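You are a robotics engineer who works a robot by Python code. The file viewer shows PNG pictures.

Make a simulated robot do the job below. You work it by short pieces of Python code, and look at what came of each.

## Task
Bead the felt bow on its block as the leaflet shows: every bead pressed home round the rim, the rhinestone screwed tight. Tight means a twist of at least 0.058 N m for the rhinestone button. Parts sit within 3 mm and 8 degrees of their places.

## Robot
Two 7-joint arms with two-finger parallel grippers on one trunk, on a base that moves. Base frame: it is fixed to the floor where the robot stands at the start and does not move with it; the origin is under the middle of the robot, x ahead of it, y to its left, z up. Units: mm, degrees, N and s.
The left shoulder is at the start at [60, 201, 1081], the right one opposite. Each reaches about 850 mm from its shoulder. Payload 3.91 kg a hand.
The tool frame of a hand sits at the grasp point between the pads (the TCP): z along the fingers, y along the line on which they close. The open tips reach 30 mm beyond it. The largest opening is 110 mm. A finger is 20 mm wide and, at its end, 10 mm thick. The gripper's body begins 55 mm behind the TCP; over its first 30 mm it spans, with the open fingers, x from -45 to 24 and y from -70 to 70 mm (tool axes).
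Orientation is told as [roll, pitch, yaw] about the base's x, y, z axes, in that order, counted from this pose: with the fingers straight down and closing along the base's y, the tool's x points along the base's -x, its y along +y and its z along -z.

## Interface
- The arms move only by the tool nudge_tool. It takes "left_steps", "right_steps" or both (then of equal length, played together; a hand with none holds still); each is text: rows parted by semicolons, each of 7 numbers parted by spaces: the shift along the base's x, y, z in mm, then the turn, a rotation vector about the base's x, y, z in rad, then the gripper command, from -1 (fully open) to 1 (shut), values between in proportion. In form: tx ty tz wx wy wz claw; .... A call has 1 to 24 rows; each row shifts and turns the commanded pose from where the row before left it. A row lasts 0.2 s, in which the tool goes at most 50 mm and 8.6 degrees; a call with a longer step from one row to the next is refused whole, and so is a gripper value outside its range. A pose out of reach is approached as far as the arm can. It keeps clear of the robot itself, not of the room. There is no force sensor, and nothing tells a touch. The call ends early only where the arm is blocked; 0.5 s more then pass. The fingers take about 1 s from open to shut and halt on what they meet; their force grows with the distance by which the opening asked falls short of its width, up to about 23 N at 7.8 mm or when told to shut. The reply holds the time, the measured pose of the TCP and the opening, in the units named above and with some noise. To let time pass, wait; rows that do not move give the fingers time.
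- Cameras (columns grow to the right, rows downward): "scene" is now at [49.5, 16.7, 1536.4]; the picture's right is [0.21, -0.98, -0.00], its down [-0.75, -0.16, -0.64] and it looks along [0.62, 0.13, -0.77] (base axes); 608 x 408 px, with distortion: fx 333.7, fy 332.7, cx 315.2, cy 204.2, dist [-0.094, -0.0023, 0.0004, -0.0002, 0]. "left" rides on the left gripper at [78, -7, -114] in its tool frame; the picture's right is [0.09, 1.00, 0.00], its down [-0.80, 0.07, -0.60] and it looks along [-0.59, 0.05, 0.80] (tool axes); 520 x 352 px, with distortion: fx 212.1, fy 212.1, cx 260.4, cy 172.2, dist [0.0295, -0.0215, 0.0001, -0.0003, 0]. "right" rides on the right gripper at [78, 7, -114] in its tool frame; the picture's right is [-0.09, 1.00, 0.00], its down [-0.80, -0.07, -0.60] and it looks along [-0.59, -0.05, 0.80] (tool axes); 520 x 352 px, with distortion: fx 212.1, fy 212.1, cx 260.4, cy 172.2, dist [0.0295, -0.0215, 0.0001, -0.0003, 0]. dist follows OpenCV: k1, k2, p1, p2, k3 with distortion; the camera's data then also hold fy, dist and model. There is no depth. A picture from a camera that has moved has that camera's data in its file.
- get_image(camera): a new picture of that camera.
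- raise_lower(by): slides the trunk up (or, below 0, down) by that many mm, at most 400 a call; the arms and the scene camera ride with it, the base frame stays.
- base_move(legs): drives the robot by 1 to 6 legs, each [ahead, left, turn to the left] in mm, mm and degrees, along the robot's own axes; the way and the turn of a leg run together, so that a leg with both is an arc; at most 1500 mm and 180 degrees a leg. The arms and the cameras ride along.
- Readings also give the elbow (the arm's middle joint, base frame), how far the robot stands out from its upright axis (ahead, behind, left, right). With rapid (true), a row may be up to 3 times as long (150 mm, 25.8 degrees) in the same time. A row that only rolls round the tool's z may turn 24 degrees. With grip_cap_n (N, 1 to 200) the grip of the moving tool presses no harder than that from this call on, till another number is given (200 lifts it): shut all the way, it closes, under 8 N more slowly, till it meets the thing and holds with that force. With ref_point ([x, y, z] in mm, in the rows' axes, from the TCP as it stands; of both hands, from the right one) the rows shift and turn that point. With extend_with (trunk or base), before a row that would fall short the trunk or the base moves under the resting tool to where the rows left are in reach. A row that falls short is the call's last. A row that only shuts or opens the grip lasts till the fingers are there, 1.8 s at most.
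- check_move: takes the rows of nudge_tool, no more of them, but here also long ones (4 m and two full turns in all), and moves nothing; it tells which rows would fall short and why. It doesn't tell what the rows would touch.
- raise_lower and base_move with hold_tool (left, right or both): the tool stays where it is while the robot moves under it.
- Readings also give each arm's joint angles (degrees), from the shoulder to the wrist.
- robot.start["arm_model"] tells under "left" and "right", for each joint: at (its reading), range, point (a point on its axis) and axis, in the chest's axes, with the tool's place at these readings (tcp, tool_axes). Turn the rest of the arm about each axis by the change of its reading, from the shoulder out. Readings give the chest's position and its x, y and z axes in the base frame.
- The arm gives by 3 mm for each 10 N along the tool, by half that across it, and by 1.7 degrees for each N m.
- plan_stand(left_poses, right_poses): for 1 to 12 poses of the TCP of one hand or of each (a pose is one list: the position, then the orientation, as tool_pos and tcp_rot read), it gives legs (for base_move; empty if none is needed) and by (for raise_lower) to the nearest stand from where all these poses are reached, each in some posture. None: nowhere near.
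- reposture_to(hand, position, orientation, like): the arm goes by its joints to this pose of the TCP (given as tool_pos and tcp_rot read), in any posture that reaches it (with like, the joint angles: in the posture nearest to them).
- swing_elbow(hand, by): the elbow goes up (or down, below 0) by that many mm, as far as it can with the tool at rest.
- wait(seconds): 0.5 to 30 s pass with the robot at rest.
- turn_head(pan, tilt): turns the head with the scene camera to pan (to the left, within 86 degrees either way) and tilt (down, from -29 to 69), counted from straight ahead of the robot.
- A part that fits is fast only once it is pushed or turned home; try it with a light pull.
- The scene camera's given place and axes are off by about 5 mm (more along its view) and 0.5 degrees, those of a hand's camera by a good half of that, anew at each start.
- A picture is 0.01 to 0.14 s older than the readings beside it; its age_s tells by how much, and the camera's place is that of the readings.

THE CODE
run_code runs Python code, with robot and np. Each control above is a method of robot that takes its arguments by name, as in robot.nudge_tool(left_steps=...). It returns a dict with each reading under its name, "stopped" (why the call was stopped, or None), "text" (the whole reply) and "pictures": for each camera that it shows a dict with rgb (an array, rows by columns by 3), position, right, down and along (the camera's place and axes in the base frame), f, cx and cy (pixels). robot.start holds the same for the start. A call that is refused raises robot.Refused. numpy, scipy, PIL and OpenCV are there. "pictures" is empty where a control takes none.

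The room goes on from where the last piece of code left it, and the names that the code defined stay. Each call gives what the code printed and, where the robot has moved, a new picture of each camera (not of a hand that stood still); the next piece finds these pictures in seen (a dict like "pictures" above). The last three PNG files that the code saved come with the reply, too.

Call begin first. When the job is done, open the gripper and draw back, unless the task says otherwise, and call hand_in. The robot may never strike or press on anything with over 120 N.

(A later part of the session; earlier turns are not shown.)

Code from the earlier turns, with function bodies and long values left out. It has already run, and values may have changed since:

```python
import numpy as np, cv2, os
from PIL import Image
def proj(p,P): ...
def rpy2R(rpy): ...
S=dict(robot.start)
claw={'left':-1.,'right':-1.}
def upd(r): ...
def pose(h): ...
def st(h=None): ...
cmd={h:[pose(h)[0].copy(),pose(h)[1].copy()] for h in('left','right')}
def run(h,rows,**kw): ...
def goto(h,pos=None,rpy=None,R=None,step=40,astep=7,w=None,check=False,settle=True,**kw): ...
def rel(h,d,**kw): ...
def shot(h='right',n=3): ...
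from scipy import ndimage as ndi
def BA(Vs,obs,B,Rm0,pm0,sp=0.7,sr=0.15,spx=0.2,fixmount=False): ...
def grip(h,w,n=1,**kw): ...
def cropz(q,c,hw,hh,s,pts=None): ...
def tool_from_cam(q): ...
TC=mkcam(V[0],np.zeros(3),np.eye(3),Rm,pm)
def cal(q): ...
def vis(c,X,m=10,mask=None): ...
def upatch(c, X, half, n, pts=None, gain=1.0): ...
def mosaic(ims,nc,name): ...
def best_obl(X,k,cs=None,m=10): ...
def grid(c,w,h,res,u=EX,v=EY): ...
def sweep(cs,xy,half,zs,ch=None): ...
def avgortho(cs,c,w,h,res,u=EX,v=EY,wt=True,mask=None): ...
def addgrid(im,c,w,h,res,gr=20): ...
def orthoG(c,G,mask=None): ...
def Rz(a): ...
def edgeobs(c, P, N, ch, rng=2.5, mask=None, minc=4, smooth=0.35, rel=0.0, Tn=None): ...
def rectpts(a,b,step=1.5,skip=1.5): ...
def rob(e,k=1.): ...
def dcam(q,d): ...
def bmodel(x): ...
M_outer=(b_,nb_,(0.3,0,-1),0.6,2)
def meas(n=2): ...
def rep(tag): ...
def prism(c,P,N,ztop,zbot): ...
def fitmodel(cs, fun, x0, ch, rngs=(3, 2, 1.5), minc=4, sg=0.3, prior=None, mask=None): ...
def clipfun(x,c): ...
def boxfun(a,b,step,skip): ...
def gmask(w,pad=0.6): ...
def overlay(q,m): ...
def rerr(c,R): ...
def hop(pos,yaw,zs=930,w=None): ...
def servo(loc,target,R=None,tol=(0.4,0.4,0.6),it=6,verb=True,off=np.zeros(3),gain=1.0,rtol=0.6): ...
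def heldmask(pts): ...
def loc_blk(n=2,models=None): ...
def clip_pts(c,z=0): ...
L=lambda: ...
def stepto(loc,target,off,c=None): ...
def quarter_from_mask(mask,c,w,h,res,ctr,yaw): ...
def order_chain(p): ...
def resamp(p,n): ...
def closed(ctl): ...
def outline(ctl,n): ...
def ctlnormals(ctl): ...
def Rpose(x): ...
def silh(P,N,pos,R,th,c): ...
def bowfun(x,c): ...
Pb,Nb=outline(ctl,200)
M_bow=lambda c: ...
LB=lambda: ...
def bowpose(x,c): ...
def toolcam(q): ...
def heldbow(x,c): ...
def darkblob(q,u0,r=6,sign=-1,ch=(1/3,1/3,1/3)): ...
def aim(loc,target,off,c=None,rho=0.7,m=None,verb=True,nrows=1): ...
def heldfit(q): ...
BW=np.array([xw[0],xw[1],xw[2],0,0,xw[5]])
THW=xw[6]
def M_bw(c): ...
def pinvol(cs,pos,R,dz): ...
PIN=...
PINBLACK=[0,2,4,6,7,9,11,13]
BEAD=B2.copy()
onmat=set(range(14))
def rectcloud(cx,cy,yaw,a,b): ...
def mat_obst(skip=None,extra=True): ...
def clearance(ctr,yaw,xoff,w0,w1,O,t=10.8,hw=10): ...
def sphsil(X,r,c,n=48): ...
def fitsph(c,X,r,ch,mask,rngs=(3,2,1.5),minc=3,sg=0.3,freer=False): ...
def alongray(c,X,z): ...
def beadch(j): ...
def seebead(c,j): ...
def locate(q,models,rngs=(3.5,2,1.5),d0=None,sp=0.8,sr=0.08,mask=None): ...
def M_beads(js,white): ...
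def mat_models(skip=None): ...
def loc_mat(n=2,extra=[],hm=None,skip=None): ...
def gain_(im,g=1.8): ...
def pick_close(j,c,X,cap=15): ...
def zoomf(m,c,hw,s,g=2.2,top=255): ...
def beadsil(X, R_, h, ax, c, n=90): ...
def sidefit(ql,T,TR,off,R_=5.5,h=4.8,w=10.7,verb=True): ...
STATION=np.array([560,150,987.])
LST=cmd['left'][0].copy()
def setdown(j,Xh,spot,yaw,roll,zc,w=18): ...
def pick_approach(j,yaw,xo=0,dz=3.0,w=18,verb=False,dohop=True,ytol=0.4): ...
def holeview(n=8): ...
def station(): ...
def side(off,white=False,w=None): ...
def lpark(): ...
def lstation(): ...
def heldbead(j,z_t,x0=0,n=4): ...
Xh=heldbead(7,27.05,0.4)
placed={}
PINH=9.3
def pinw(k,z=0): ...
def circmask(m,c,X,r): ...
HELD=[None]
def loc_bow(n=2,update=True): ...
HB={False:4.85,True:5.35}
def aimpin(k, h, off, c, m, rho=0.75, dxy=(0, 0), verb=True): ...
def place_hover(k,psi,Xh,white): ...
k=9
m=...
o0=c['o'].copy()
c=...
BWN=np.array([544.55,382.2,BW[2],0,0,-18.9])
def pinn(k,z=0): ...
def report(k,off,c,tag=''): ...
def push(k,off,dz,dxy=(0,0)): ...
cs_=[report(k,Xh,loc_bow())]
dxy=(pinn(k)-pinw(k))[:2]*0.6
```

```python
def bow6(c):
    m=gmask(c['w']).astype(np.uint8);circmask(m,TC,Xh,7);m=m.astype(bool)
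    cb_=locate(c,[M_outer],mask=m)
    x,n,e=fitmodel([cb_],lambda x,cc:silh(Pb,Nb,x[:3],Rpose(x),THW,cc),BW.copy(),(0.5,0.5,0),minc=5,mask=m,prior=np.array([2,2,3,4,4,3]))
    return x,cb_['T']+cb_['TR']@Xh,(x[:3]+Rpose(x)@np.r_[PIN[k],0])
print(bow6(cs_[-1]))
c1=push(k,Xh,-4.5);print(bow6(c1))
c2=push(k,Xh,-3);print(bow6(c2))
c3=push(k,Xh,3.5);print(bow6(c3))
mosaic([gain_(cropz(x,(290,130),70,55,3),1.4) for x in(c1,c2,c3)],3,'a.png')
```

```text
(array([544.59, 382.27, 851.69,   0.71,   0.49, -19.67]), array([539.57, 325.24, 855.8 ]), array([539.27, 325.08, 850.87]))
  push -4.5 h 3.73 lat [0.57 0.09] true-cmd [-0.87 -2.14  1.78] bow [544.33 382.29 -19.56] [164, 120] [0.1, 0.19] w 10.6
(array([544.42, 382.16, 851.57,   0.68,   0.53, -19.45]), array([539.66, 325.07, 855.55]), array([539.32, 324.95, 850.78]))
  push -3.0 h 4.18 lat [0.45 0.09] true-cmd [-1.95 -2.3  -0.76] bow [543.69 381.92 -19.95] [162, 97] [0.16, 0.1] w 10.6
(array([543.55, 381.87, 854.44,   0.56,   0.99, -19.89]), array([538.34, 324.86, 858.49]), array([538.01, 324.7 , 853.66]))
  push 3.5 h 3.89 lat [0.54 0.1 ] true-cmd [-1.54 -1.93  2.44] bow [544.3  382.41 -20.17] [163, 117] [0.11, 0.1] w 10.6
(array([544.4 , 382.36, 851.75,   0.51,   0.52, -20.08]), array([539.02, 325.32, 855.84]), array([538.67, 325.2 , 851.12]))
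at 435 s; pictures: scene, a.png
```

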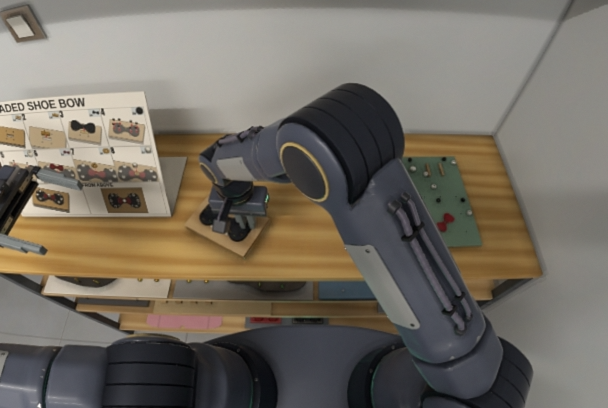

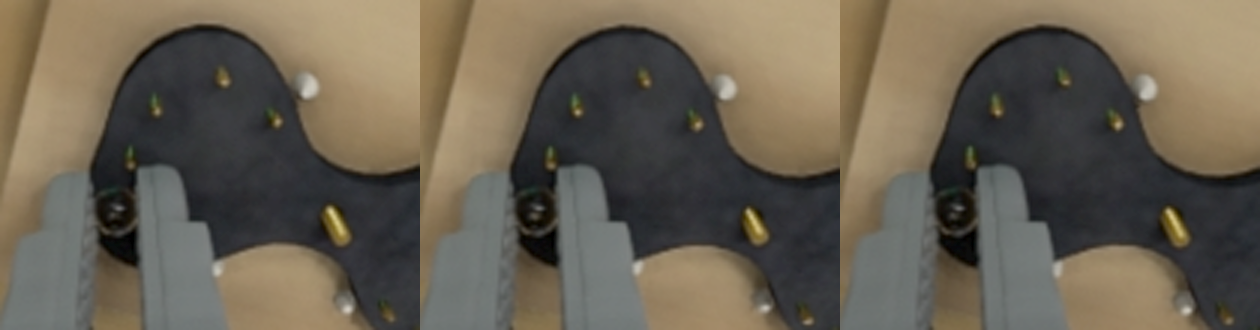

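```python
print(grip('right',17));rel('right',[0,0,25],step=8);HELD[0]=None;placed[k]=4.85
c=loc_bow(n=5);print(BW,c['n'],c['res'])
Image.fromarray(gain_(cropz(c,(285,115),75,60,8,pts=proj(c,[pinw(k,4.85),pinw(k,9.7)])),1.5)).save('a.png')
```

```text
16.8
[544.32 382.41 851.68   0.     0.   -20.  ] [186, 146] [0.09, 0.11]
at 438 s; pictures: scene, right, a.png
```

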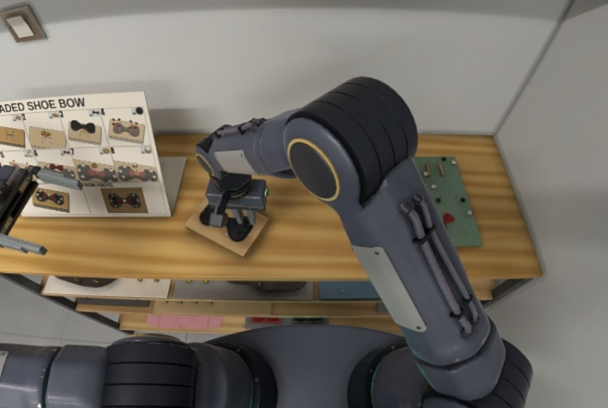

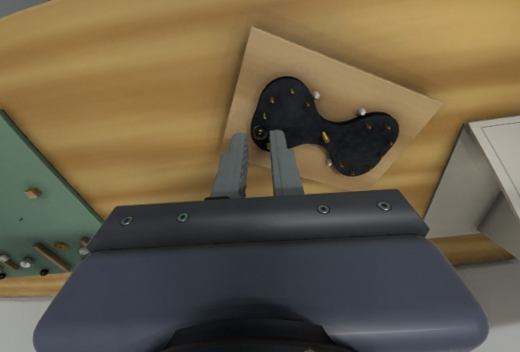

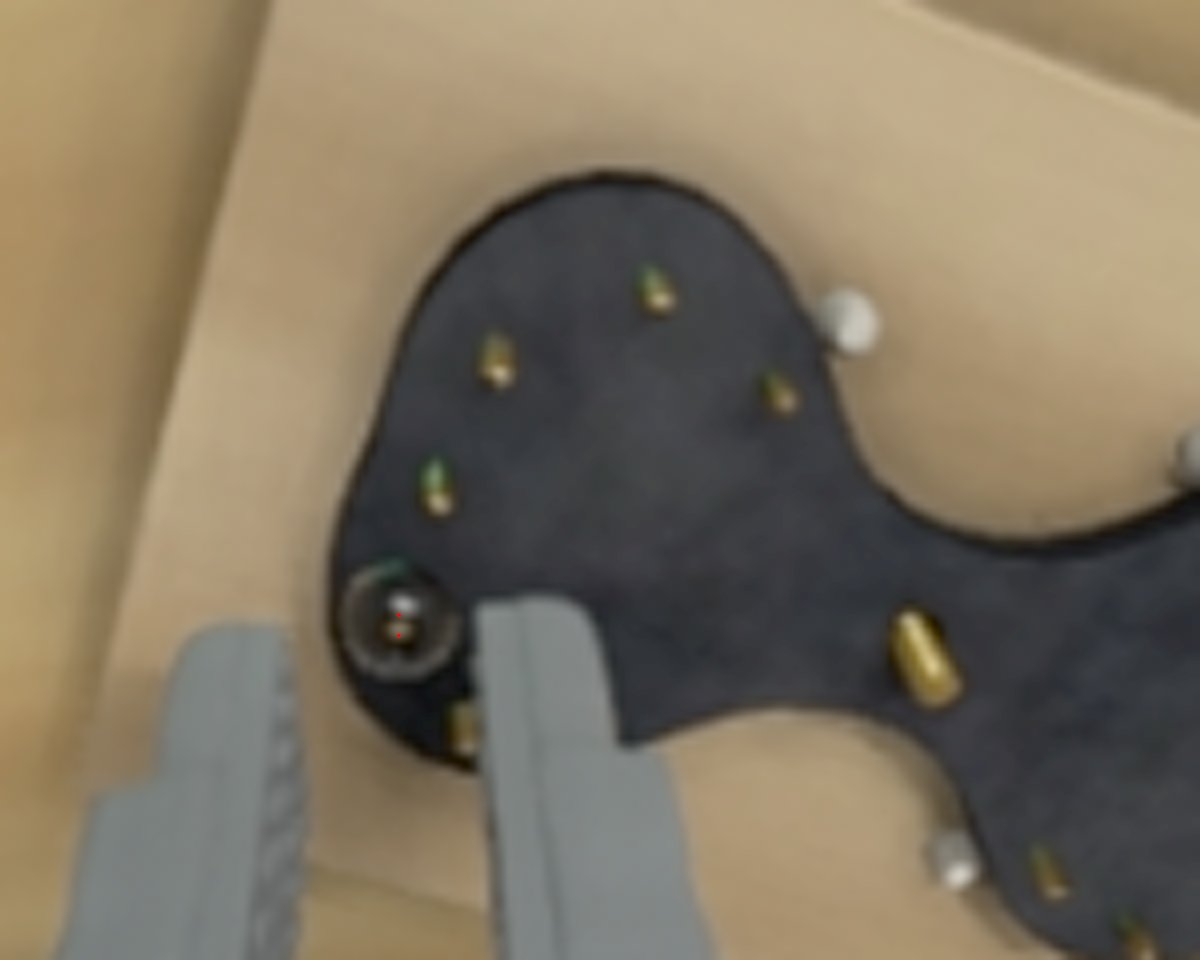

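```python
def fetch(j,yaw,xo=0,dz=3.0,w=18,cap2=6):
    c,X=pick_approach(j,yaw,xo,dz,w)
    Xt=c['TR'].T@(X-c['T']);h0=holeview(4)
    w1=grip('right',0,grip_cap_n=3);w2=grip('right',0,grip_cap_n=cap2)
    rel('right',[0,0,30],step=10);onmat.discard(j);h1=holeview(6)
    print('widths',w1,w2,S['right_width']);assert S['right_width']>10
    goto('right',[cmd['right'][0][0],cmd['right'][0][1],935],settle=False)
    goto('right',[600,200,935],rpy=[0,0,30])
    Xh=heldbead(j,Xt[2],Xt[0]);print('before grip',Xt);h2=holeview(6)
    u=proj(TC,Xh);top=110 if j<8 else 230
    return Xh,[zoomf(h,u,12,15,1.8 if j<8 else 1,top) for h in(h0,h1,h2)]
def goh(k,P,off,c,m,rho=0.75,tag=''):
    c=aim(loc_bow,P,off,c,m=m,rho=rho,verb=False);return report(k,off,c,tag)
def bow6(c,k,Xh):
    m=gmask(c['w']).astype(np.uint8);circmask(m,TC,Xh,7)
    for kk in placed: circmask(m,c,pinw(kk,5),7)
    m=m.astype(bool)
    cb_=locate(c,[M_outer],mask=m)
    x,n,e=fitmodel([cb_],lambda x,cc:silh(Pb,Nb,x[:3],Rpose(x),THW,cc),BW.copy(),(0.5,0.5,0),minc=5,mask=m,prior=np.array([2,2,3,4,4,3]))
    return x,cb_['T']+cb_['TR']@Xh,(x[:3]+Rpose(x)@np.r_[PIN[k],0])
def engage(k,Xh,c,m,white):
    hb_=HB[white];top=PINH+hb_
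    for attempt in range(3):
        c=aimpin(k,top+1.3,Xh,c,m);m=0.7*m+0.3*c['o']
        c=aimpin(k,top+0.3,Xh,c,m);m=0.7*m+0.3*c['o']
        for i in range(6):
            if np.linalg.norm(c['lat'])<0.65: break
            c=aimpin(k,top+0.3+(i%2==0)*1.2,Xh,c,m);m=0.7*m+0.3*c['o']
        o0=c['o'].copy();P=pinw(k)
        c=goh(k,P+[0,0,top-2],Xh,c,m,0.85,'enter')
        if c['h']>top-1.2: c=push(k,Xh,1.2)
        if c['h']<top-1.2: return c,m,o0
        print('  not entered; backing off');c=push(k,Xh,-4)
    raise RuntimeError('no entry')
def seat(k,Xh,c,m,o0,white,hs=(9.5,7)):
    hb_=HB[white];P0_=pinw(k);P1=pinn(k);m=0.5*(m+o0)
    for f,h in zip((0.3,0.7,1),(*hs,hb_)):
        c=goh(k,P0_*(1-f)+P1*f+[0,0,h],Xh,c,m,0.5,'down %.1f'%h)
        if c['o'][2]-m[2]>2.2 and c['h']>hb_+1.5: print('  held up');break
    return c,m
def press(k,Xh,c,m,white,over=4.0,pull=True):
    grip('right',0,grip_cap_n=15)
    for i in range(6):
        c=push(k,Xh,max(1.2,min(2.2,over-(c['o'][2]-m[2]))))
        if c['o'][2]-m[2]>over-0.5: break
    a=bow6(c,k,Xh);f=c['o'][2]-m[2];print('  pressed about %.0f N; bead over felt %.2f'%(f*3.3,a[1][2]-a[2][2]))
    c=push(k,Xh,-(f+1.8));b=bow6(c,k,Xh);up=b[1][2]-a[1][2]
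    if up<1.2: c=push(k,Xh,-1.3);b=bow6(c,k,Xh);up=b[1][2]-a[1][2]
    print('  PULL: bead rose %.2f, felt at pin rose %.2f, bow centre rose %.2f'%(up,b[2][2]-a[2][2],b[0][2]-a[0][2]))
    fast=abs(up-(b[2][2]-a[2][2]))<0.6
    dxy=(pinn(k)-pinw(k))[:2]*0.6
    c=push(k,Xh,up+0.8,dxy)
    return c,fast
def release(k,white,w=17):
    grip('right',w);rel('right',[0,0,25],step=8);HELD[0]=None;placed[k]=HB[white]
    c=loc_bow(n=4);print('bow',BW,c['n'],c['res'])
    return gain_(cropz(c,proj(c,pinw(k,5)),36,24,15,pts=proj(c,[pinw(k,2*HB[white])])),1.5)
Xh,ims=fetch(6,86);k=4;c,m=place_hover(k,23,Xh,False)
mosaic(ims+[zoomf(holeview(6),proj(TC,Xh),12,15,1.8,110)],4,'a.png')
```

```text
bead seen - stored [ 0.04 -0.02  0.  ] 72 0.1 rot [-0.05 -0.14 -0.22] [73, 90, 72, 48] [0.1, 0.1, 0.11, 0.21]
   bead in tool - wanted [-0.52 -0.02  0.41] 72 0.07 tries 2 seen-stored [0.13 0.3  0.  ]
widths 11.0 11.0 11.0
held bead [-0.17  0.03 27.41] 43 0.01 w 11.0
before grip [-0.92  0.03 27.41]
rot [-0.07 -0.07 -0.21]
  h want 22.1 got 23.21 lat [-0.66  0.37] true-cmd [ 0.09 -2.8   2.14] bow [544.28 382.4  -19.97] [158, 149] [0.1, 0.11] w 11.0
  h want 19.6 got 19.11 lat [-0.61  0.41] true-cmd [-0.52 -2.21  1.37] bow [544.26 382.39 -19.96] [159, 148] [0.1, 0.11] w 11.0
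  h want 17.1 got 18.08 lat [-0.01 -0.29] true-cmd [-0.44 -2.57  2.28] bow [544.23 382.36 -19.96] [158, 147] [0.1, 0.1] w 11.0
at 461 s; pictures: scene, right, a.png
```

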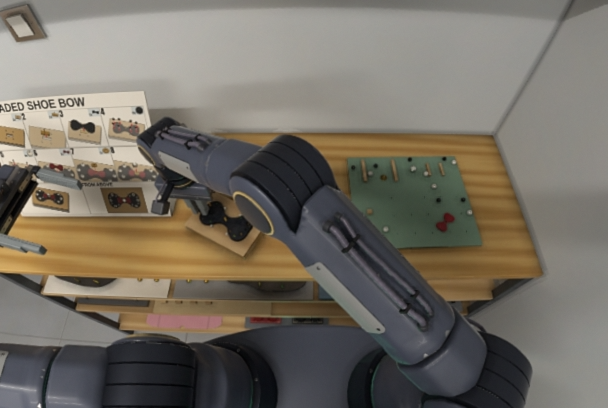

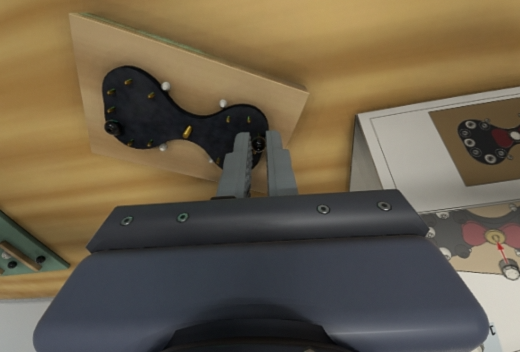

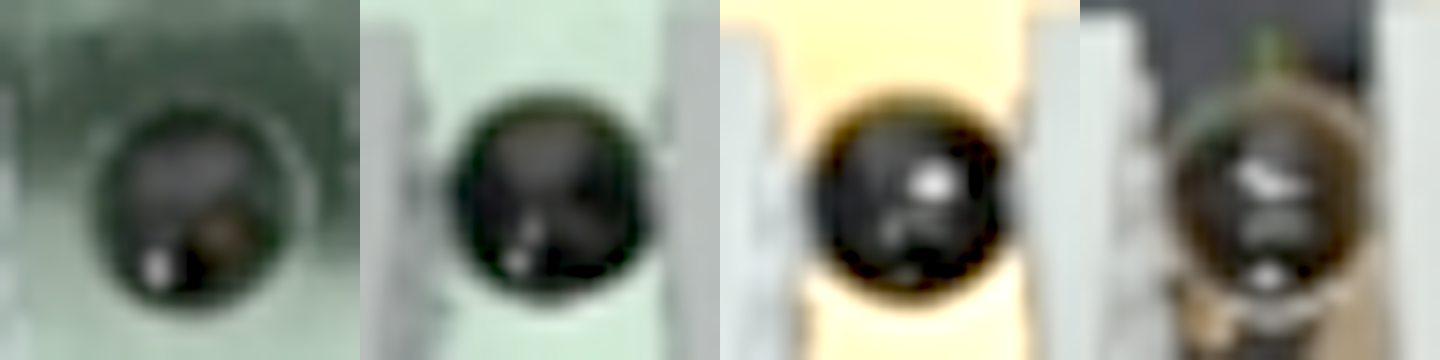

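```python
def insert(k,Xh,c,m,white=False):
    c,m,o0=engage(k,Xh,c,m,white);c,m=seat(k,Xh,c,m,o0,white)
    assert c['h']<HB[white]+2.5,'held up'
    c,fast=press(k,Xh,c,m,white);print('FAST' if fast else 'NOT FAST')
    assert fast
    return release(k,white)
im=insert(k,Xh,c,m);Image.fromarray(im).save('a.png')
```

```text
h want 15.5 got 15.20 lat [-1.18  0.62] true-cmd [-1.52 -1.89  1.89] bow [544.25 382.36 -19.96] [159, 145] [0.1, 0.11] w 11.0
  h want 14.5 got 15.30 lat [-0.05 -0.22] true-cmd [-1.33 -2.16  2.7 ] bow [544.25 382.39 -19.97] [160, 145] [0.1, 0.11] w 11.0
  enter h 11.36 lat [ 0.05 -0.34] true-cmd [-1.28 -3.09  1.81] bow [544.31 381.79 -19.85] [163, 143] [0.1, 0.11] w 11.0
  down 9.5 h 9.55 lat [ 0.24 -0.53] true-cmd [-1.03 -3.61  2.14] bow [544.38 381.5  -19.41] [160, 143] [0.1, 0.11] w 11.0
  down 7.0 h 7.58 lat [ 0.22 -0.32] true-cmd [-0.14 -3.35  2.84] bow [544.2 382.  -20.2] [161, 141] [0.1, 0.11] w 11.0
  down 4.8 h 5.61 lat [-0.02  0.17] true-cmd [-0.04 -3.24  3.37] bow [544.07 381.71 -20.01] [161, 140] [0.1, 0.1] w 11.0
  push 2.2 h 5.27 lat [0.15 0.28] true-cmd [-0.1  -3.06  5.22] bow [543.98 381.72 -20.02] [161, 142] [0.1, 0.2] w 10.8
  push 1.2 h 4.95 lat [0.24 0.29] true-cmd [-0.13 -2.85  6.1 ] bow [544.1  381.88 -19.82] [159, 142] [0.11, 0.19] w 10.8
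  pressed about 12 N; bead over felt 5.79
  push -5.5 h 4.96 lat [0.23 0.29] true-cmd [-0.96 -3.22  0.57] bow [543.51 381.43 -19.56] [160, 140] [0.11, 0.28] w 10.8
  push -1.3 h 5.92 lat [-0.34  0.84] true-cmd [-0.85 -2.99  0.24] bow [544.87 380.99 -18.82] [127, 138] [0.32, 0.26] w 10.8
  PULL: bead rose 1.58, felt at pin rose 1.47, bow centre rose 3.66
  push 2.4 h 5.37 lat [-0.13  0.83] true-cmd [-0.64 -3.33  2.07] bow [544.7  381.38 -18.84] [130, 141] [0.2, 0.19] w 10.8
FAST
bow [543.68 381.86 851.68   0.     0.   -19.68] [168, 148] [0.1, 0.11]
at 477 s; pictures: scene, right, a.png
```

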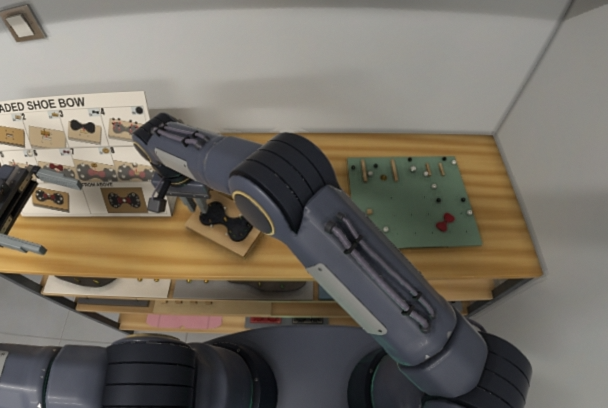

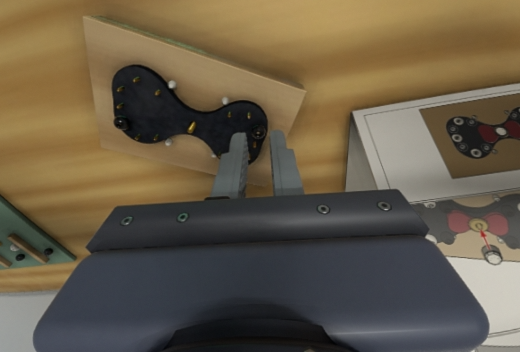

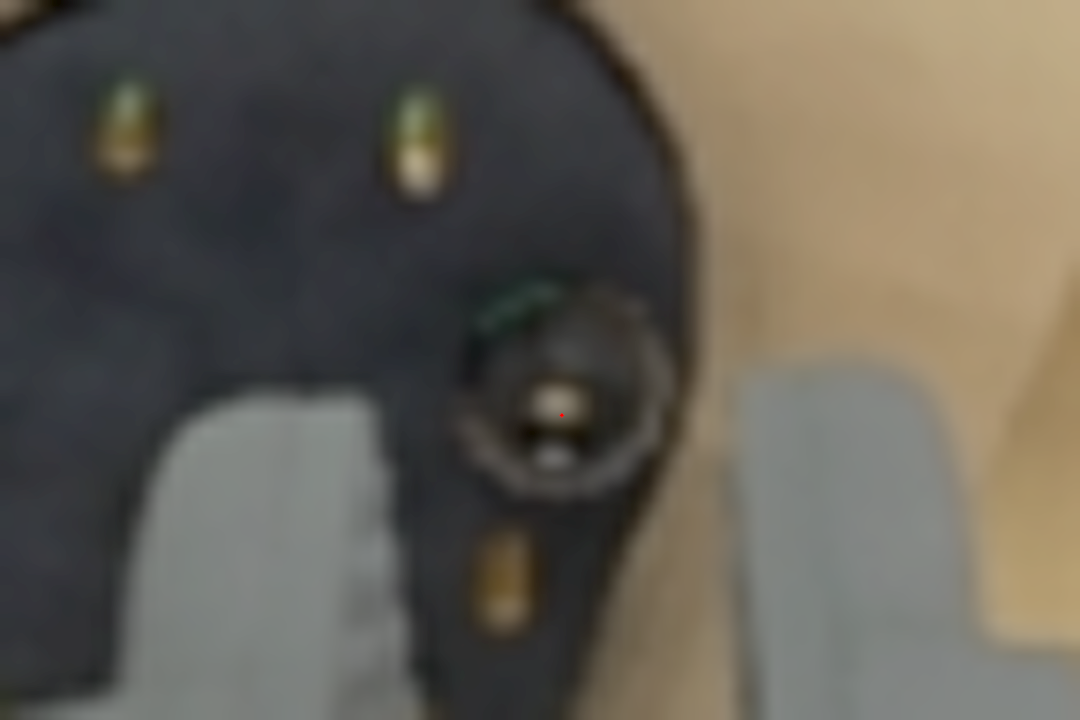

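```python
TIP=np.array([-0.4,0.1,30.])
def tipstate(k,c):
    m=gmask(c['w']).astype(np.uint8)
    for kk in placed: circmask(m,c,pinw(kk,5),7)
    m=m.astype(bool);cb_=locate(c,[M_outer],mask=m)
    x,n,e=fitmodel([cb_],lambda x,cc:silh(Pb,Nb,x[:3],Rpose(x),THW,cc),BW.copy(),(0.5,0.5,0),minc=5,mask=m,prior=np.array([2,2,3,4,4,3]))
    t=cb_['T']+cb_['TR']@TIP;f=x[:3]+Rpose(x)@np.r_[PIN[k],0]
    return t[2],f[2],x[3:5]
def tippress(k,psi,white,over=7.5,steps=(2,2,2,2,2),off=TIP):
    R=rpy2R([0,0,psi+BW[5]]);top=2*HB[white];HELD[0]=None
    P=pinw(k,top+10)-R@off;p=cmd['right'][0]
    if S['right_width']>1: grip('right',0,grip_cap_n=15)
    goto('right',[P[0],P[1],max(p[2],P[2])],R=R,settle=False);goto('right',P,step=20)
    c=loc_bow();m=(c['T']-cmd['right'][0])*0.7
    c=aimpin(k,top+4,off,c,m,verb=False);m=0.5*(m+c['o']);c=aimpin(k,top+1,off,c,m,verb=False);m=0.5*(m+c['o'])
    out=[]
    for s in steps:
        run('right',[[0,0,-s,0,0,0,claw['right']]]);upd(robot.wait(seconds=0.5));c=loc_bow();f=(c['T']-cmd['right'][0])[2]-m[2]
        t,fz,tl=tipstate(k,c);out.append((f*3.3,(c['T']+c['TR']@off)[2]-BW[2],t-BW[2],t-fz))
        if f>over: break
    print('press pin',k,'(N, tip over bow plane, same by block only, over fitted felt):');print(np.array(out).T)
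    rel('right',[0,0,f+12],step=6)
    return out
tippress(4,23,False);tippress(9,23,False)
```

```text
press pin 4 (N, tip over bow plane, same by block only, over fitted felt):
[[ 4.17 10.18 16.18 22.06 28.62]
 [10.41 10.24 10.05  9.84  9.83]
 [10.62 10.49 10.42 10.29 10.35]
 [10.41 10.53 10.48 10.4  10.53]]
press pin 9 (N, tip over bow plane, same by block only, over fitted felt):
[[ 5.13 10.65 16.79 22.71 28.97]
 [10.35 10.02  9.89  9.68  9.58]
 [10.4  10.11 10.1   9.94  9.87]
 [10.91 10.95 10.91 10.89 10.79]]
at 499 s; pictures: scene, right
```

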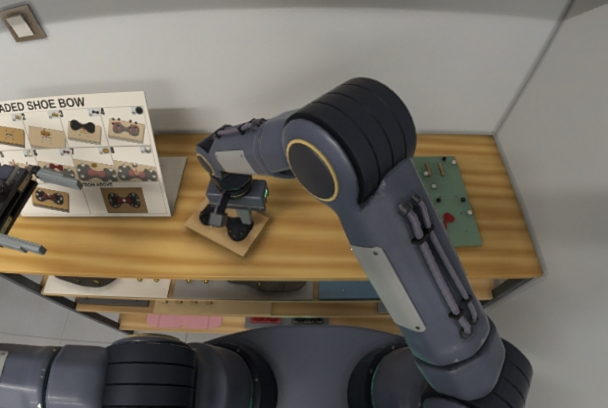

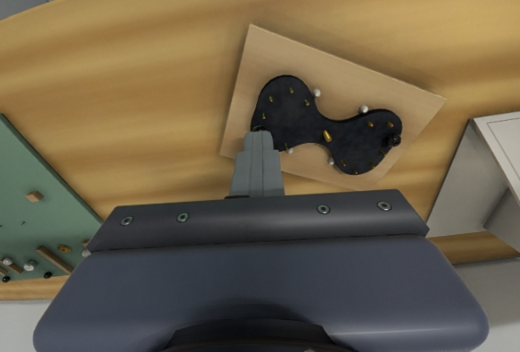

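```python
PIN=np.r_[PIN[:14],[[0,-35.5],[0,35.5]]]
HB[None]=0.0
_=tippress(14,0,None,over=5.5)
```

```text
press pin 14 (N, tip over bow plane, same by block only, over fitted felt):
[[ 4.23 11.22 17.9  24.46]
 [ 0.05  0.17  0.19  0.18]
 [ 0.1   0.21  0.22  0.2 ]
 [ 0.28  0.23  0.24  0.3 ]]
at 509 s; pictures: scene, right
```

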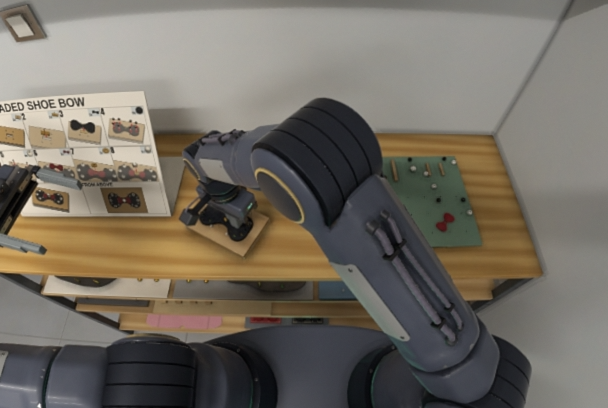

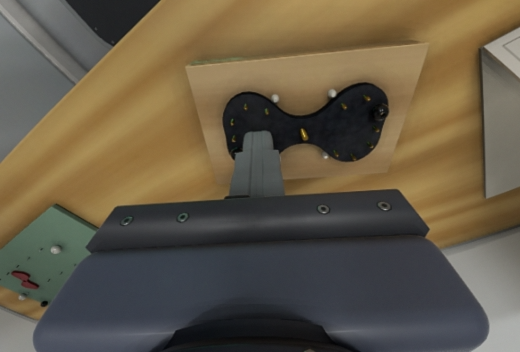

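```python
def bestpsi(k,xo=0,lo=-30,hi=135,w0=10.5,w1=17,pref=40):
    O=np.array([[*PIN[i],(5.6 if i in PINBLACK else 6) if i in placed else 1.5] for i in range(14) if i!=k]+[[0,0,2]])
    cl=[(min(clearance(PIN[k],y,xo,w0,w1,O),4)-abs(y-pref)*0.002,y) for y in range(lo,hi)];return max(cl)
def bestyaw(j,xo=0,w=18):
    O=mat_obst(j);cl=[(min(clearance(BEAD[j,:2],y,xo,10,w,O),4.5)-abs(y-25)*0.004,y) for y in range(-30,125,2)];return max(cl)
for kk in(0,2,6,7,11,13): print(kk,bestpsi(kk))
for j in sorted(onmat): print(j,bestyaw(j))
def bead_to(j,k,xo=0,dz=3.0,psi=None,yaw=None):
    if yaw is None: cl,yaw=bestyaw(j,xo);print('pick yaw',yaw,'clear',cl)
    if psi is None: cl,psi=bestpsi(k,xo);print('place psi',psi,'clear',cl)
    Xh,ims=fetch(j,yaw,xo,dz);c,m=place_hover(k,psi,Xh,j>=8)
    mosaic(ims+[zoomf(holeview(6),proj(TC,Xh),12,15,1.8 if j<8 else 1,110 if j<8 else 230)],4,'b.png')
    return Xh,c,m
k=11;Xh,c,m=bead_to(5,k)
```

```text
0 (3.966, 57)
2 (np.float64(2.602578714219335), -18)
6 (3.898, 91)
7 (3.898, 91)
11 (np.float64(2.602578714219335), -18)
13 (3.966, 57)
0 (4.32, 70)
1 (4.496, 24)
2 (4.496, 26)
3 (4.184, 104)
4 (4.48, 30)
5 (4.304, -24)
8 (np.float64(0.9114579508210388), 100)
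9 (np.float64(-2.501314883902464), 110)
10 (4.496, 26)
11 (np.float64(4.475494892154065), 30)
12 (4.352, 62)
13 (4.496, 26)
pick yaw -24 clear 4.304
place psi -18 clear 2.602578714219335
bead seen - stored [-0.09 -0.02  0.  ] 64 0.02 rot [-0.1  -0.22 -0.51] [72, 123, 43, 74] [0.2, 0.1, 0.11, 0.19]
   bead in tool - wanted [-0.24 -0.05 -0.11] 72 0.07 tries 3 seen-stored [-0.04 -0.01  0.  ]
widths 11.2 10.8 10.8
held bead [-2.15  0.05 26.89] 38 0.02 w 10.8
before grip [-0.64 -0.   26.89]
rot [ 0.16  0.04 -0.44]
  h want 22.1 got 21.59 lat [-1.38  0.74] true-cmd [-2.06 -3.11  2.51] bow [544.04 382.42 -19.67] [155, 148] [0.1, 0.1] w 10.8
  h want 19.6 got 19.74 lat [-0.38 -0.2 ] true-cmd [-2.24 -3.12  2.49] bow [544.04 382.44 -19.71] [156, 148] [0.1, 0.1] w 10.8
  h want 17.1 got 17.65 lat [ 0.4  -0.29] true-cmd [-1.65 -3.32  2.92] bow [544.03 382.44 -19.7 ] [156, 146] [0.1, 0.1] w 10.8
at 536 s; pictures: scene, right, b.png
```

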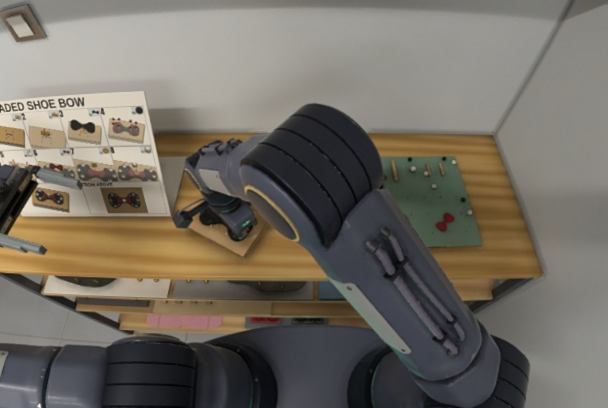

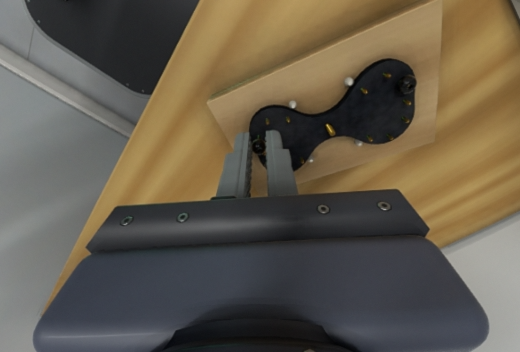

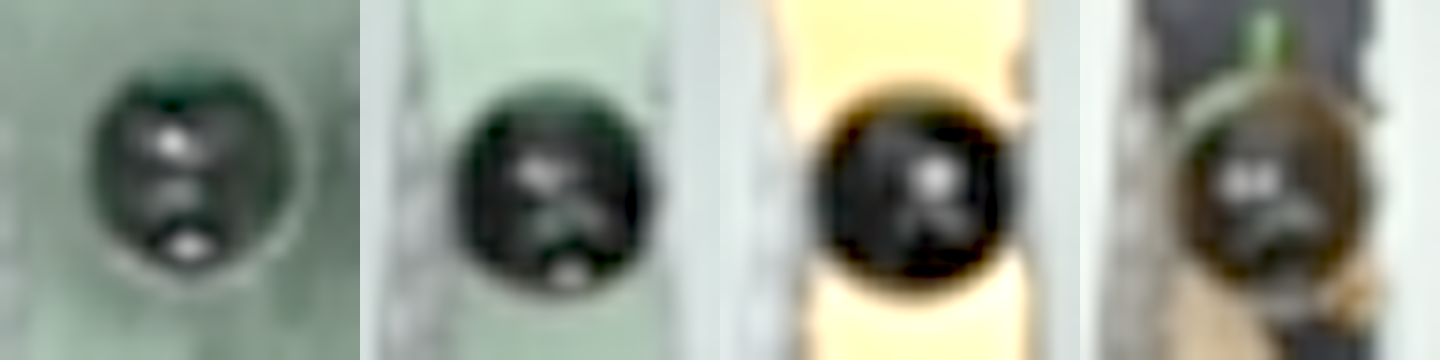

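```python
rel('right',[0,0,50],settle=False);goto('right',[570,90,987],rpy=[0,0,90])
cmd['left']=list(pose('left'))
def sync(h):
    upd(robot.wait(seconds=0.5));cmd[h]=list(pose(h))
LPARK=np.array([400,560,1100.]);LR=rpy2R([0,-78,-90])
def lstation():
    goto('left',[500,400,1060],R=LR);sync('left');goto('left',LST,R=LR);st('left')
lstation();goto('right',STATION);st('right')
im,x=side(Xh);mosaic([im],1,'a.png')
```

```text
left t=546.3 [563.8, 222.6, 1011.2] [1.5, -78.1, -91.3] w 109.8 q [51.6, 66.9, 66.6, 106.0, -1.0, 47.4, -96.4] stop None
right t=547.7 [557.6, 144.2, 989.8] [0.1, -0.1, 89.9] w 10.8 q [-27.2, 33.4, 3.7, 104.8, -23.6, 54.6, -34.8] stop None
side: tilt 9.7 [ -2.68  -0.41   9.71   5.64   4.93   0.57 127.67  16.06] rms 11.4 el 1.1 w 10.8
at 548 s; pictures: scene, right, left, a.png
```

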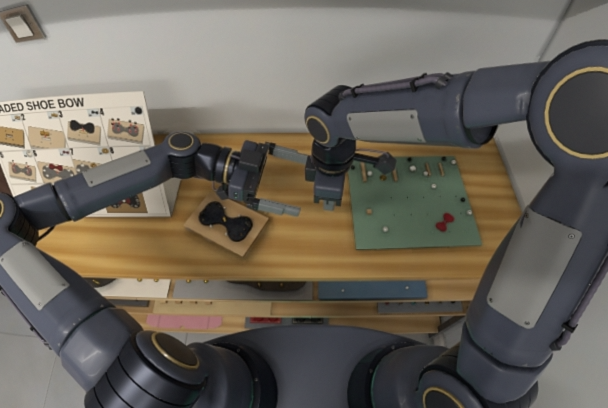

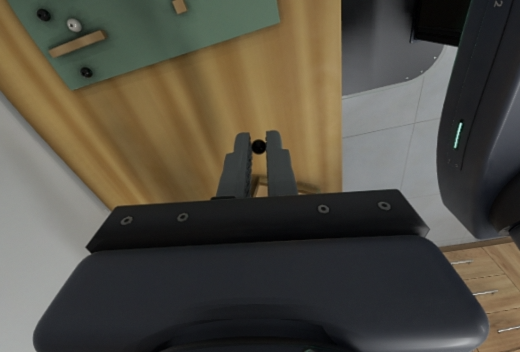

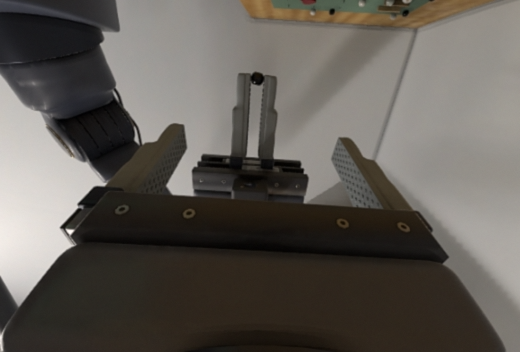

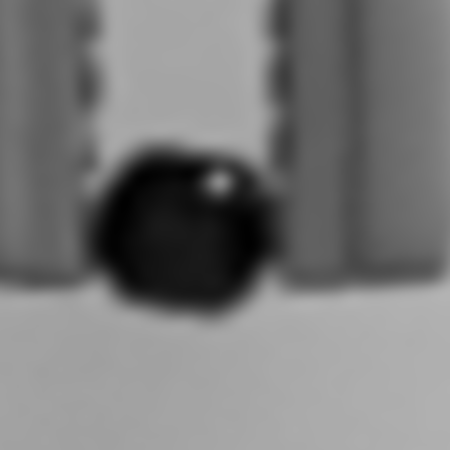

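```python
print(S['left_elbow'])
goto('right',[600,60,960],rpy=[0,0,60]);HELD[0]=None
Xh2=alongray(TC,Xh,26.5)
c=setdown(5,Xh2,(665,35),10,-4,834.0)
rel('right',[0,0,15],step=8);goto('right',rpy=[0,0,10]);c2=loc_mat(n=4,skip=5);BEAD[5]=seebead(c2,5)[0];print(BEAD[5])
def fetch(j,yaw,xo=0,dz=3.0,w=18,dohop=True):
    c,X=pick_approach(j,yaw,xo,dz,w,dohop=dohop)
    Xt=c['TR'].T@(X-c['T']);h0=holeview(4)
    w1=grip('right',0,grip_cap_n=3)
    rel('right',[0,0,30],step=10);onmat.discard(j);h1=holeview(6)
    print('widths',w1,S['right_width']);assert S['right_width']>10
    goto('right',[cmd['right'][0][0],cmd['right'][0][1],935],settle=False,step=30)
    goto('right',[600,130,935],rpy=[0,0,30],step=30)
    Xh=heldbead(j,Xt[2],Xt[0]);print('before grip',Xt);h2=holeview(6)
    u=proj(TC,Xh);top=110 if j<8 else 230
    return Xh,[zoomf(h,u,12,15,1.8 if j<8 else 1,top) for h in(h0,h1,h2)]
Xh,ims=fetch(5,10,dohop=False)
station();im,x=side(Xh);mosaic(ims+[cv2.resize(im,(360,360))],4,'a.png')
```

```text
[335.5, 622.1, 1121.2]
aim [665.  35. 837.] d [  3.38   4.8  -12.74] -> pos-target [ 0.22  0.64 -0.54] true-cmd [-3.2  -4.27  3.19] [58, 38, 70] [0.2, 0.1, 0.2] w 10.8
aim [665.  35. 834.] d [-0.4  -0.85 -2.31] -> pos-target [0.16 0.03 0.81] true-cmd [-2.86 -4.04  3.85] [57, 38, 70] [0.2, 0.1, 0.23] w 10.8
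aim [665.  35. 834.] d [-0.29 -0.2  -0.56] -> pos-target [ 0.14 -0.56  0.16] true-cmd [-2.6  -4.43  3.76] [57, 37, 69] [0.21, 0.1, 0.24] w 10.8
released, moved by [-0.25 -0.69  0.  ] 72 0.07
[664.63  34.29 833.65]
bead seen - stored [-0.03  0.02  0.  ] 72 0.09 rot [ 0.04 -0.09 -0.11] [68, 28, 19, 60] [0.21, 0.12, 0.11, 0.19]
   bead in tool - wanted [ 0.06 -0.17 -0.28] 72 0.08 tries 2 seen-stored [-0.11 -0.09  0.  ]
widths 10.9 10.9
held bead [-0.34  0.04 26.72] 42 0.09 w 10.9
before grip [-0.34 -0.12 26.72]
side: tilt -0.0 [ -1.33  -1.35  -0.02   5.63   4.92   0.61 121.65   9.62] rms 5.4 el 1.2 w 10.9
at 574 s; pictures: scene, a.png
```

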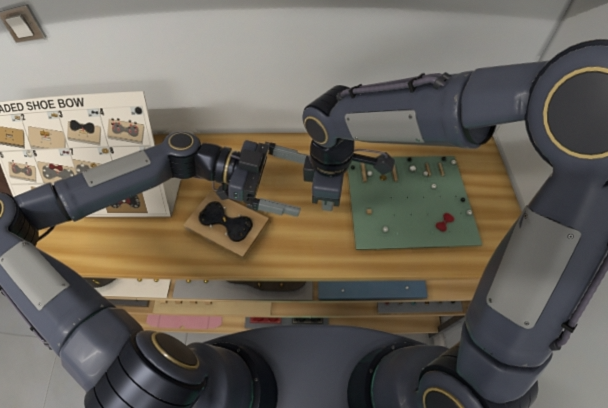

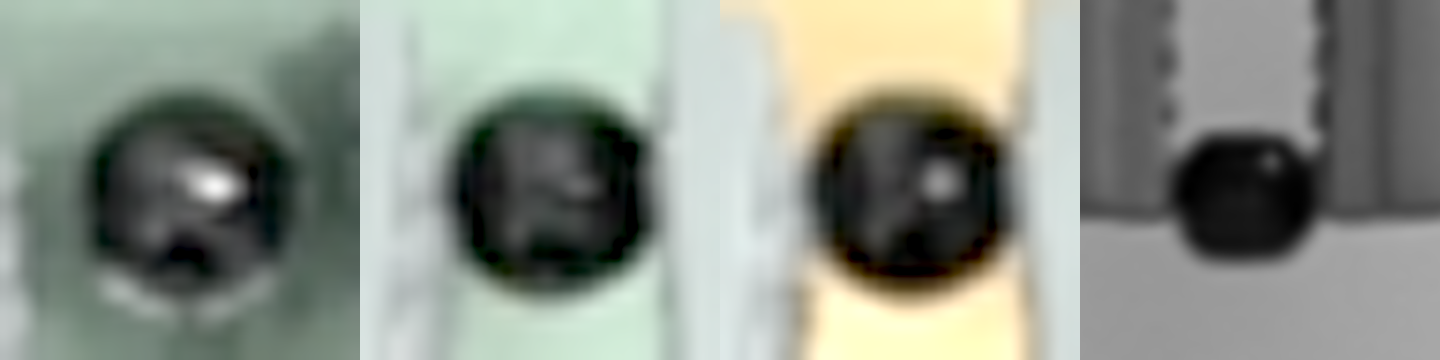

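```python
def side(off,white=False):
    ql=shot('left',5);Tr,TRr=pose('right')
    x,e,I,M_,sel,el=sidefit(ql,Tr,TRr,np.array(off,float),w=S['right_width'])
    t=np.arange(-14,14.01,1/8);zt=[]
    for sg in(-1,1):
        cols=(sg*(t-x[0])>7.2)&(sg*(t-x[0])<10.5)
        if cols.sum()<3: continue
        pr=I[:,cols].mean(1);g=ndi.gaussian_filter1d(pr,3,order=1);rows=(-t<x[1]+1)&(-t>x[1]-7);g[~rows]=-9;zt.append(-t[g.argmax()])
    dz=x[1]-np.mean(zt)
    print('side: tilt %.1f, centre over tips %.2f'%(x[2],dz),np.array(zt),x,'rms %.1f el %.1f'%(e,el),'w',S['right_width'])
    return np.dstack([np.clip(cv2.resize(I,(360,360))*1.3,0,255).astype(np.uint8)]*3),x,dz
im,x,dz=side(Xh);heldbead(5,26.72);heldbead(5,30-dz)
upd(robot.wait(seconds=5));im2,x,dz=side(Xh);heldbead(5,26.72)
mosaic([im,im2],2,'a.png')
```

```text
side: tilt -0.0, centre over tips 2.02 [-3.38 -3.38] [ -1.33  -1.35  -0.02   5.63   4.92   0.61 126.6   10.46] rms 5.9 el 1.2 w 10.9
held bead [-0.34  0.08 26.72] 42 0.01 w 10.9
held bead [-1.03  0.01 27.98] 42 0.01 w 10.9
side: tilt -0.4, centre over tips 2.04 [-3.38 -3.38] [ -1.31  -1.33  -0.37   5.65   4.91   0.62 129.38   9.87] rms 5.4 el 1.2 w 10.9
held bead [-0.34  0.05 26.72] 42 0.01 w 10.9
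at 579 s; pictures: scene, a.png
```

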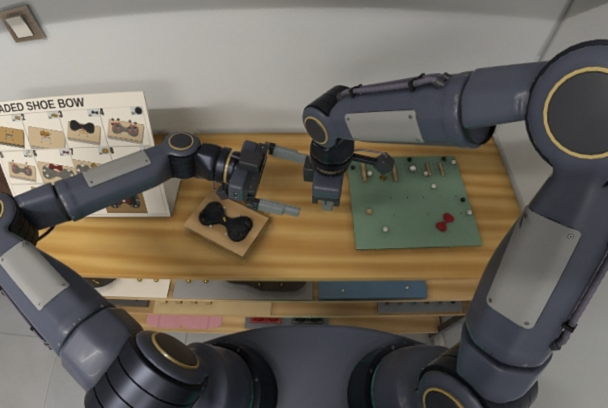

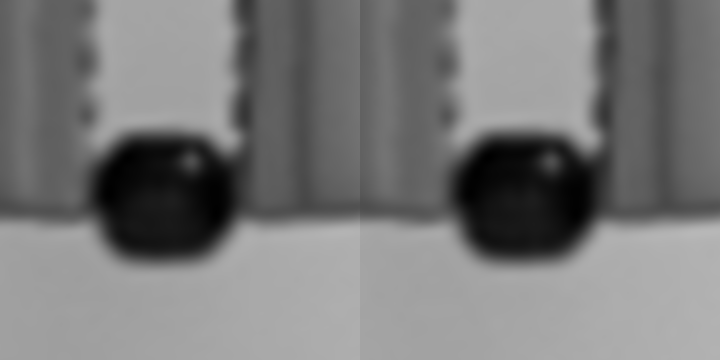

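```python
def lpark():
    goto('left',[500,400,1060],settle=False);goto('left',LPARK);sync('right')
def lstation():
    goto('left',[500,400,1060],R=LR);sync('left');goto('left',LST,R=LR);sync('right')
Xh=heldbead(5,30-dz)
goto('right',[570,90,987]);lpark();st('left');print(S['left_elbow'])
k=11;c,m=place_hover(k,-18,Xh,False)
im=insert(k,Xh,c,m);Image.fromarray(im).save('a.png')
```

```text
held bead [-1.02  0.   27.96] 42 0.01 w 10.9
left t=584.0 [398.7, 562.4, 1101.0] [1.5, -78.2, -91.3] w 109.8 q [94.6, 52.3, 81.3, 81.7, 3.4, 111.2, -103.0] stop None
[112.6, 637.4, 1184.6]
rot [ 0.02  0.14 -0.34]
  h want 22.1 got 21.12 lat [ 1.02 -0.29] true-cmd [ 1.54  1.95 -1.28] bow [544.03 382.39 -19.61] [156, 143] [0.1, 0.1] w 10.9
  h want 19.6 got 19.57 lat [-0.47  0.51] true-cmd [ 0.89  2.46 -1.19] bow [544.07 382.43 -19.67] [156, 144] [0.1, 0.1] w 10.9
  h want 17.1 got 16.59 lat [-0.34 -0.67] true-cmd [ 0.42  1.56 -1.66] bow [544.   382.34 -19.69] [158, 144] [0.1, 0.1] w 10.9
  h want 15.5 got 15.11 lat [ 0.5  -0.46] true-cmd [ 1.09  1.25 -1.87] bow [544.05 382.39 -19.66] [158, 143] [0.1, 0.1] w 10.9
  h want 14.5 got 13.92 lat [0.32 0.81] true-cmd [ 1.27  2.18 -2.28] bow [544.01 382.41 -19.69] [158, 145] [0.1, 0.1] w 10.9
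  h want 15.7 got 15.22 lat [-0.78  0.57] true-cmd [ 0.44  2.66 -2.55] bow [544.02 382.41 -19.68] [158, 144] [0.1, 0.1] w 10.9
  h want 14.5 got 14.27 lat [-0.86  0.41] true-cmd [-0.44  2.8  -2.57] bow [543.98 382.33 -19.72] [159, 143] [0.09, 0.11] w 10.9
  h want 15.7 got 15.54 lat [ 0.15 -0.47] true-cmd [-0.01  2.23 -2.57] bow [544.02 382.36 -19.69] [157, 144] [0.1, 0.1] w 10.9
  enter h 11.80 lat [0.06 0.23] true-cmd [-0.07  2.74 -2.87] bow [544.11 382.46 -20.01] [160, 143] [0.1, 0.1] w 10.9
  down 9.5 h 9.28 lat [0.   0.14] true-cmd [-0.4   2.91 -2.86] bow [544.12 382.45 -20.02] [160, 142] [0.1, 0.1] w 10.9
  down 7.0 h 7.43 lat [0.28 0.24] true-cmd [-0.23  3.36 -2.21] bow [544.27 382.67 -19.5 ] [159, 140] [0.1, 0.1] w 10.9
  down 4.8 h 5.33 lat [ 0.15 -0.03] true-cmd [-0.58  3.72 -1.83] bow [544.34 382.8  -19.49] [160, 140] [0.1, 0.1] w 10.9
  push 2.2 h 5.05 lat [ 0.2  -0.17] true-cmd [-0.53  3.55  0.09] bow [544.32 382.85 -19.47] [158, 139] [0.1, 0.1] w 10.7
  push 1.5 h 4.26 lat [ 0.32 -0.35] true-cmd [0.03 3.23 0.81] bow [544.46 382.9  -19.31] [159, 140] [0.1, 0.11] w 10.6
  push 1.2 h 3.54 lat [ 0.43 -0.46] true-cmd [0.4  3.29 1.28] bow [544.53 383.   -19.1 ] [158, 138] [0.1, 0.1] w 10.6
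  pressed about 12 N; bead over felt 4.20
  push -5.5 h 4.15 lat [ 0.23 -0.25] true-cmd [-0.33  3.34 -3.6 ] bow [544.61 382.34 -19.82] [161, 141] [0.1, 0.2] w 10.6
  PULL: bead rose 1.23, felt at pin rose 1.17, bow centre rose 0.82
  push 2.0 h 3.76 lat [ 0.37 -0.32] true-cmd [-0.81  3.6  -1.96] bow [544.64 382.24 -19.95] [159, 138] [0.1, 0.1] w 10.6
FAST
bow [544.57 382.15 851.68   0.     0.   -19.92] [162, 139] [0.1, 0.11]
at 614 s; pictures: scene, right, left, a.png
```

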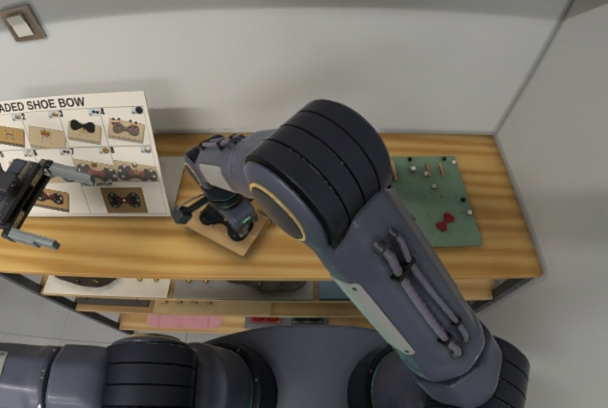

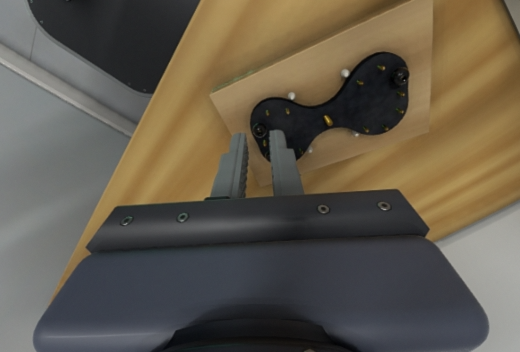

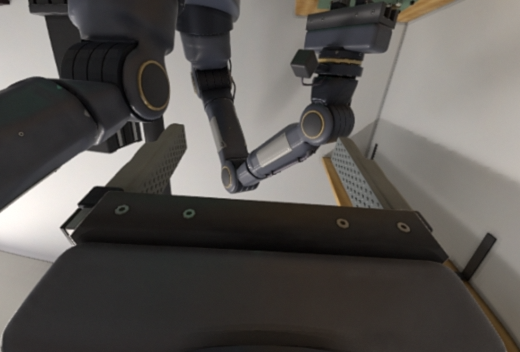

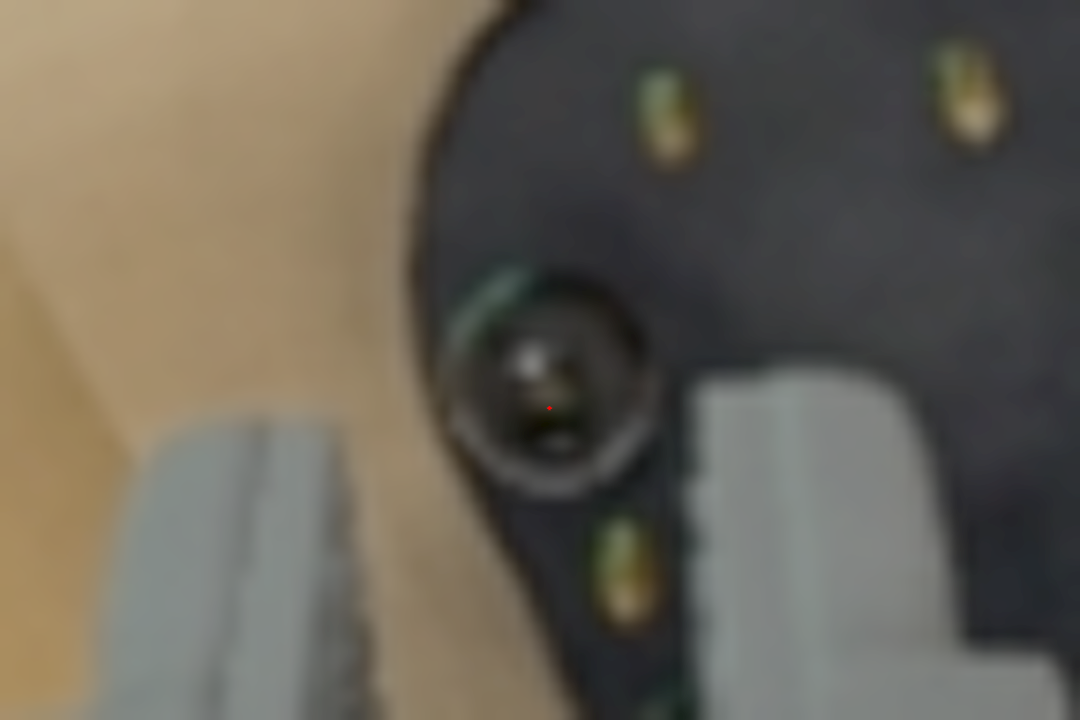

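```python
def fetch(j,yaw,xo=0,dz=3.0,w=18,dohop=True):
    c,X=pick_approach(j,yaw,xo,dz,w,dohop=dohop)
    Xt=c['TR'].T@(X-c['T']);h0=holeview(4)
    w1=grip('right',0,grip_cap_n=3)
    rel('right',[0,0,30],step=10);onmat.discard(j);h1=holeview(6)
    print('widths',w1,S['right_width']);assert S['right_width']>10
    goto('right',[cmd['right'][0][0],cmd['right'][0][1],940],settle=False,step=30)
    goto('right',[570,80,987],rpy=[0,0,90],step=30)
    u=proj(TC,Xt);top=110 if j<8 else 230
    return Xt,[zoomf(h,u,12,15,1.8 if j<8 else 1,top) for h in(h0,h1)]
def inspect(j,Xt):
    lstation();goto('right',STATION,rpy=[0,0,90])
    im,x,dz=side(Xt,j>=8);Xh=heldbead(j,30-dz,Xt[0]);print('before grip',Xt)
    h2=zoomf(holeview(5),proj(TC,Xh),12,15,1.8 if j<8 else 1,110 if j<8 else 230)
    goto('right',[570,80,987]);lpark()
    return Xh,x[2],[h2,im]
ROWS=[]
def cycle(j,k,xo=0,dz=3.0,psi=None,yaw=None):
    global Xh,c,m
    if yaw is None: cl,yaw=bestyaw(j,xo);print('== bead',j,'pick yaw',yaw,'clear %.1f'%cl)
    if psi is None: cl,psi=bestpsi(k,xo);print('   pin',k,'psi',psi,'clear %.1f'%cl)
    Xt,ims=fetch(j,yaw,xo,dz);Xh,tilt,im2=inspect(j,Xt);ROWS.append(np.hstack(ims+im2));Image.fromarray(np.vstack(ROWS[-3:])).save('b.png')
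    assert abs(tilt)<5 and 25<Xh[2]<28.8,'tilted'
    c,m=place_hover(k,psi,Xh,j>=8);im=insert(k,Xh,c,m,j>=8);Image.fromarray(im).save('a.png')
cycle(4,2);cycle(1,0)
```

```text
== bead 4 pick yaw 30 clear 4.5
   pin 2 psi -18 clear 2.6
bead seen - stored [-0.08  0.08  0.  ] 72 0.07 rot [ 0.13 -0.21 -0.18] [60, 44, 37] [0.2, 0.09, 0.1]
   bead in tool - wanted [0.05 0.35 0.44] 72 0.12 tries 2 seen-stored [0.05 0.02 0.  ]
widths 11.0 11.0
side: tilt -9.3, centre over tips 4.64 [-4.12 -4.  ] [ -1.13   0.58  -9.35   5.67   4.93   0.59 131.     7.74] rms 5.0 el -1.8 w 11.0
held bead [-0.98  0.08 25.36] 40 0.01 w 11.0
before grip [-0.35  0.4  27.44]
Traceback (most recent call last):
  File "code76", line 26, in <module>
    cycle(4,2);cycle(1,0)
    ~~~~~^^^^^
  File "code76", line 24, in cycle
    assert abs(tilt)<5 and 25<Xh[2]<28.8,'tilted'
           ^^^^^^^^^^^^^^^^^^^^^^^^^^^^^
AssertionError: tilted
at 643 s; pictures: scene, right, left, b.png
```

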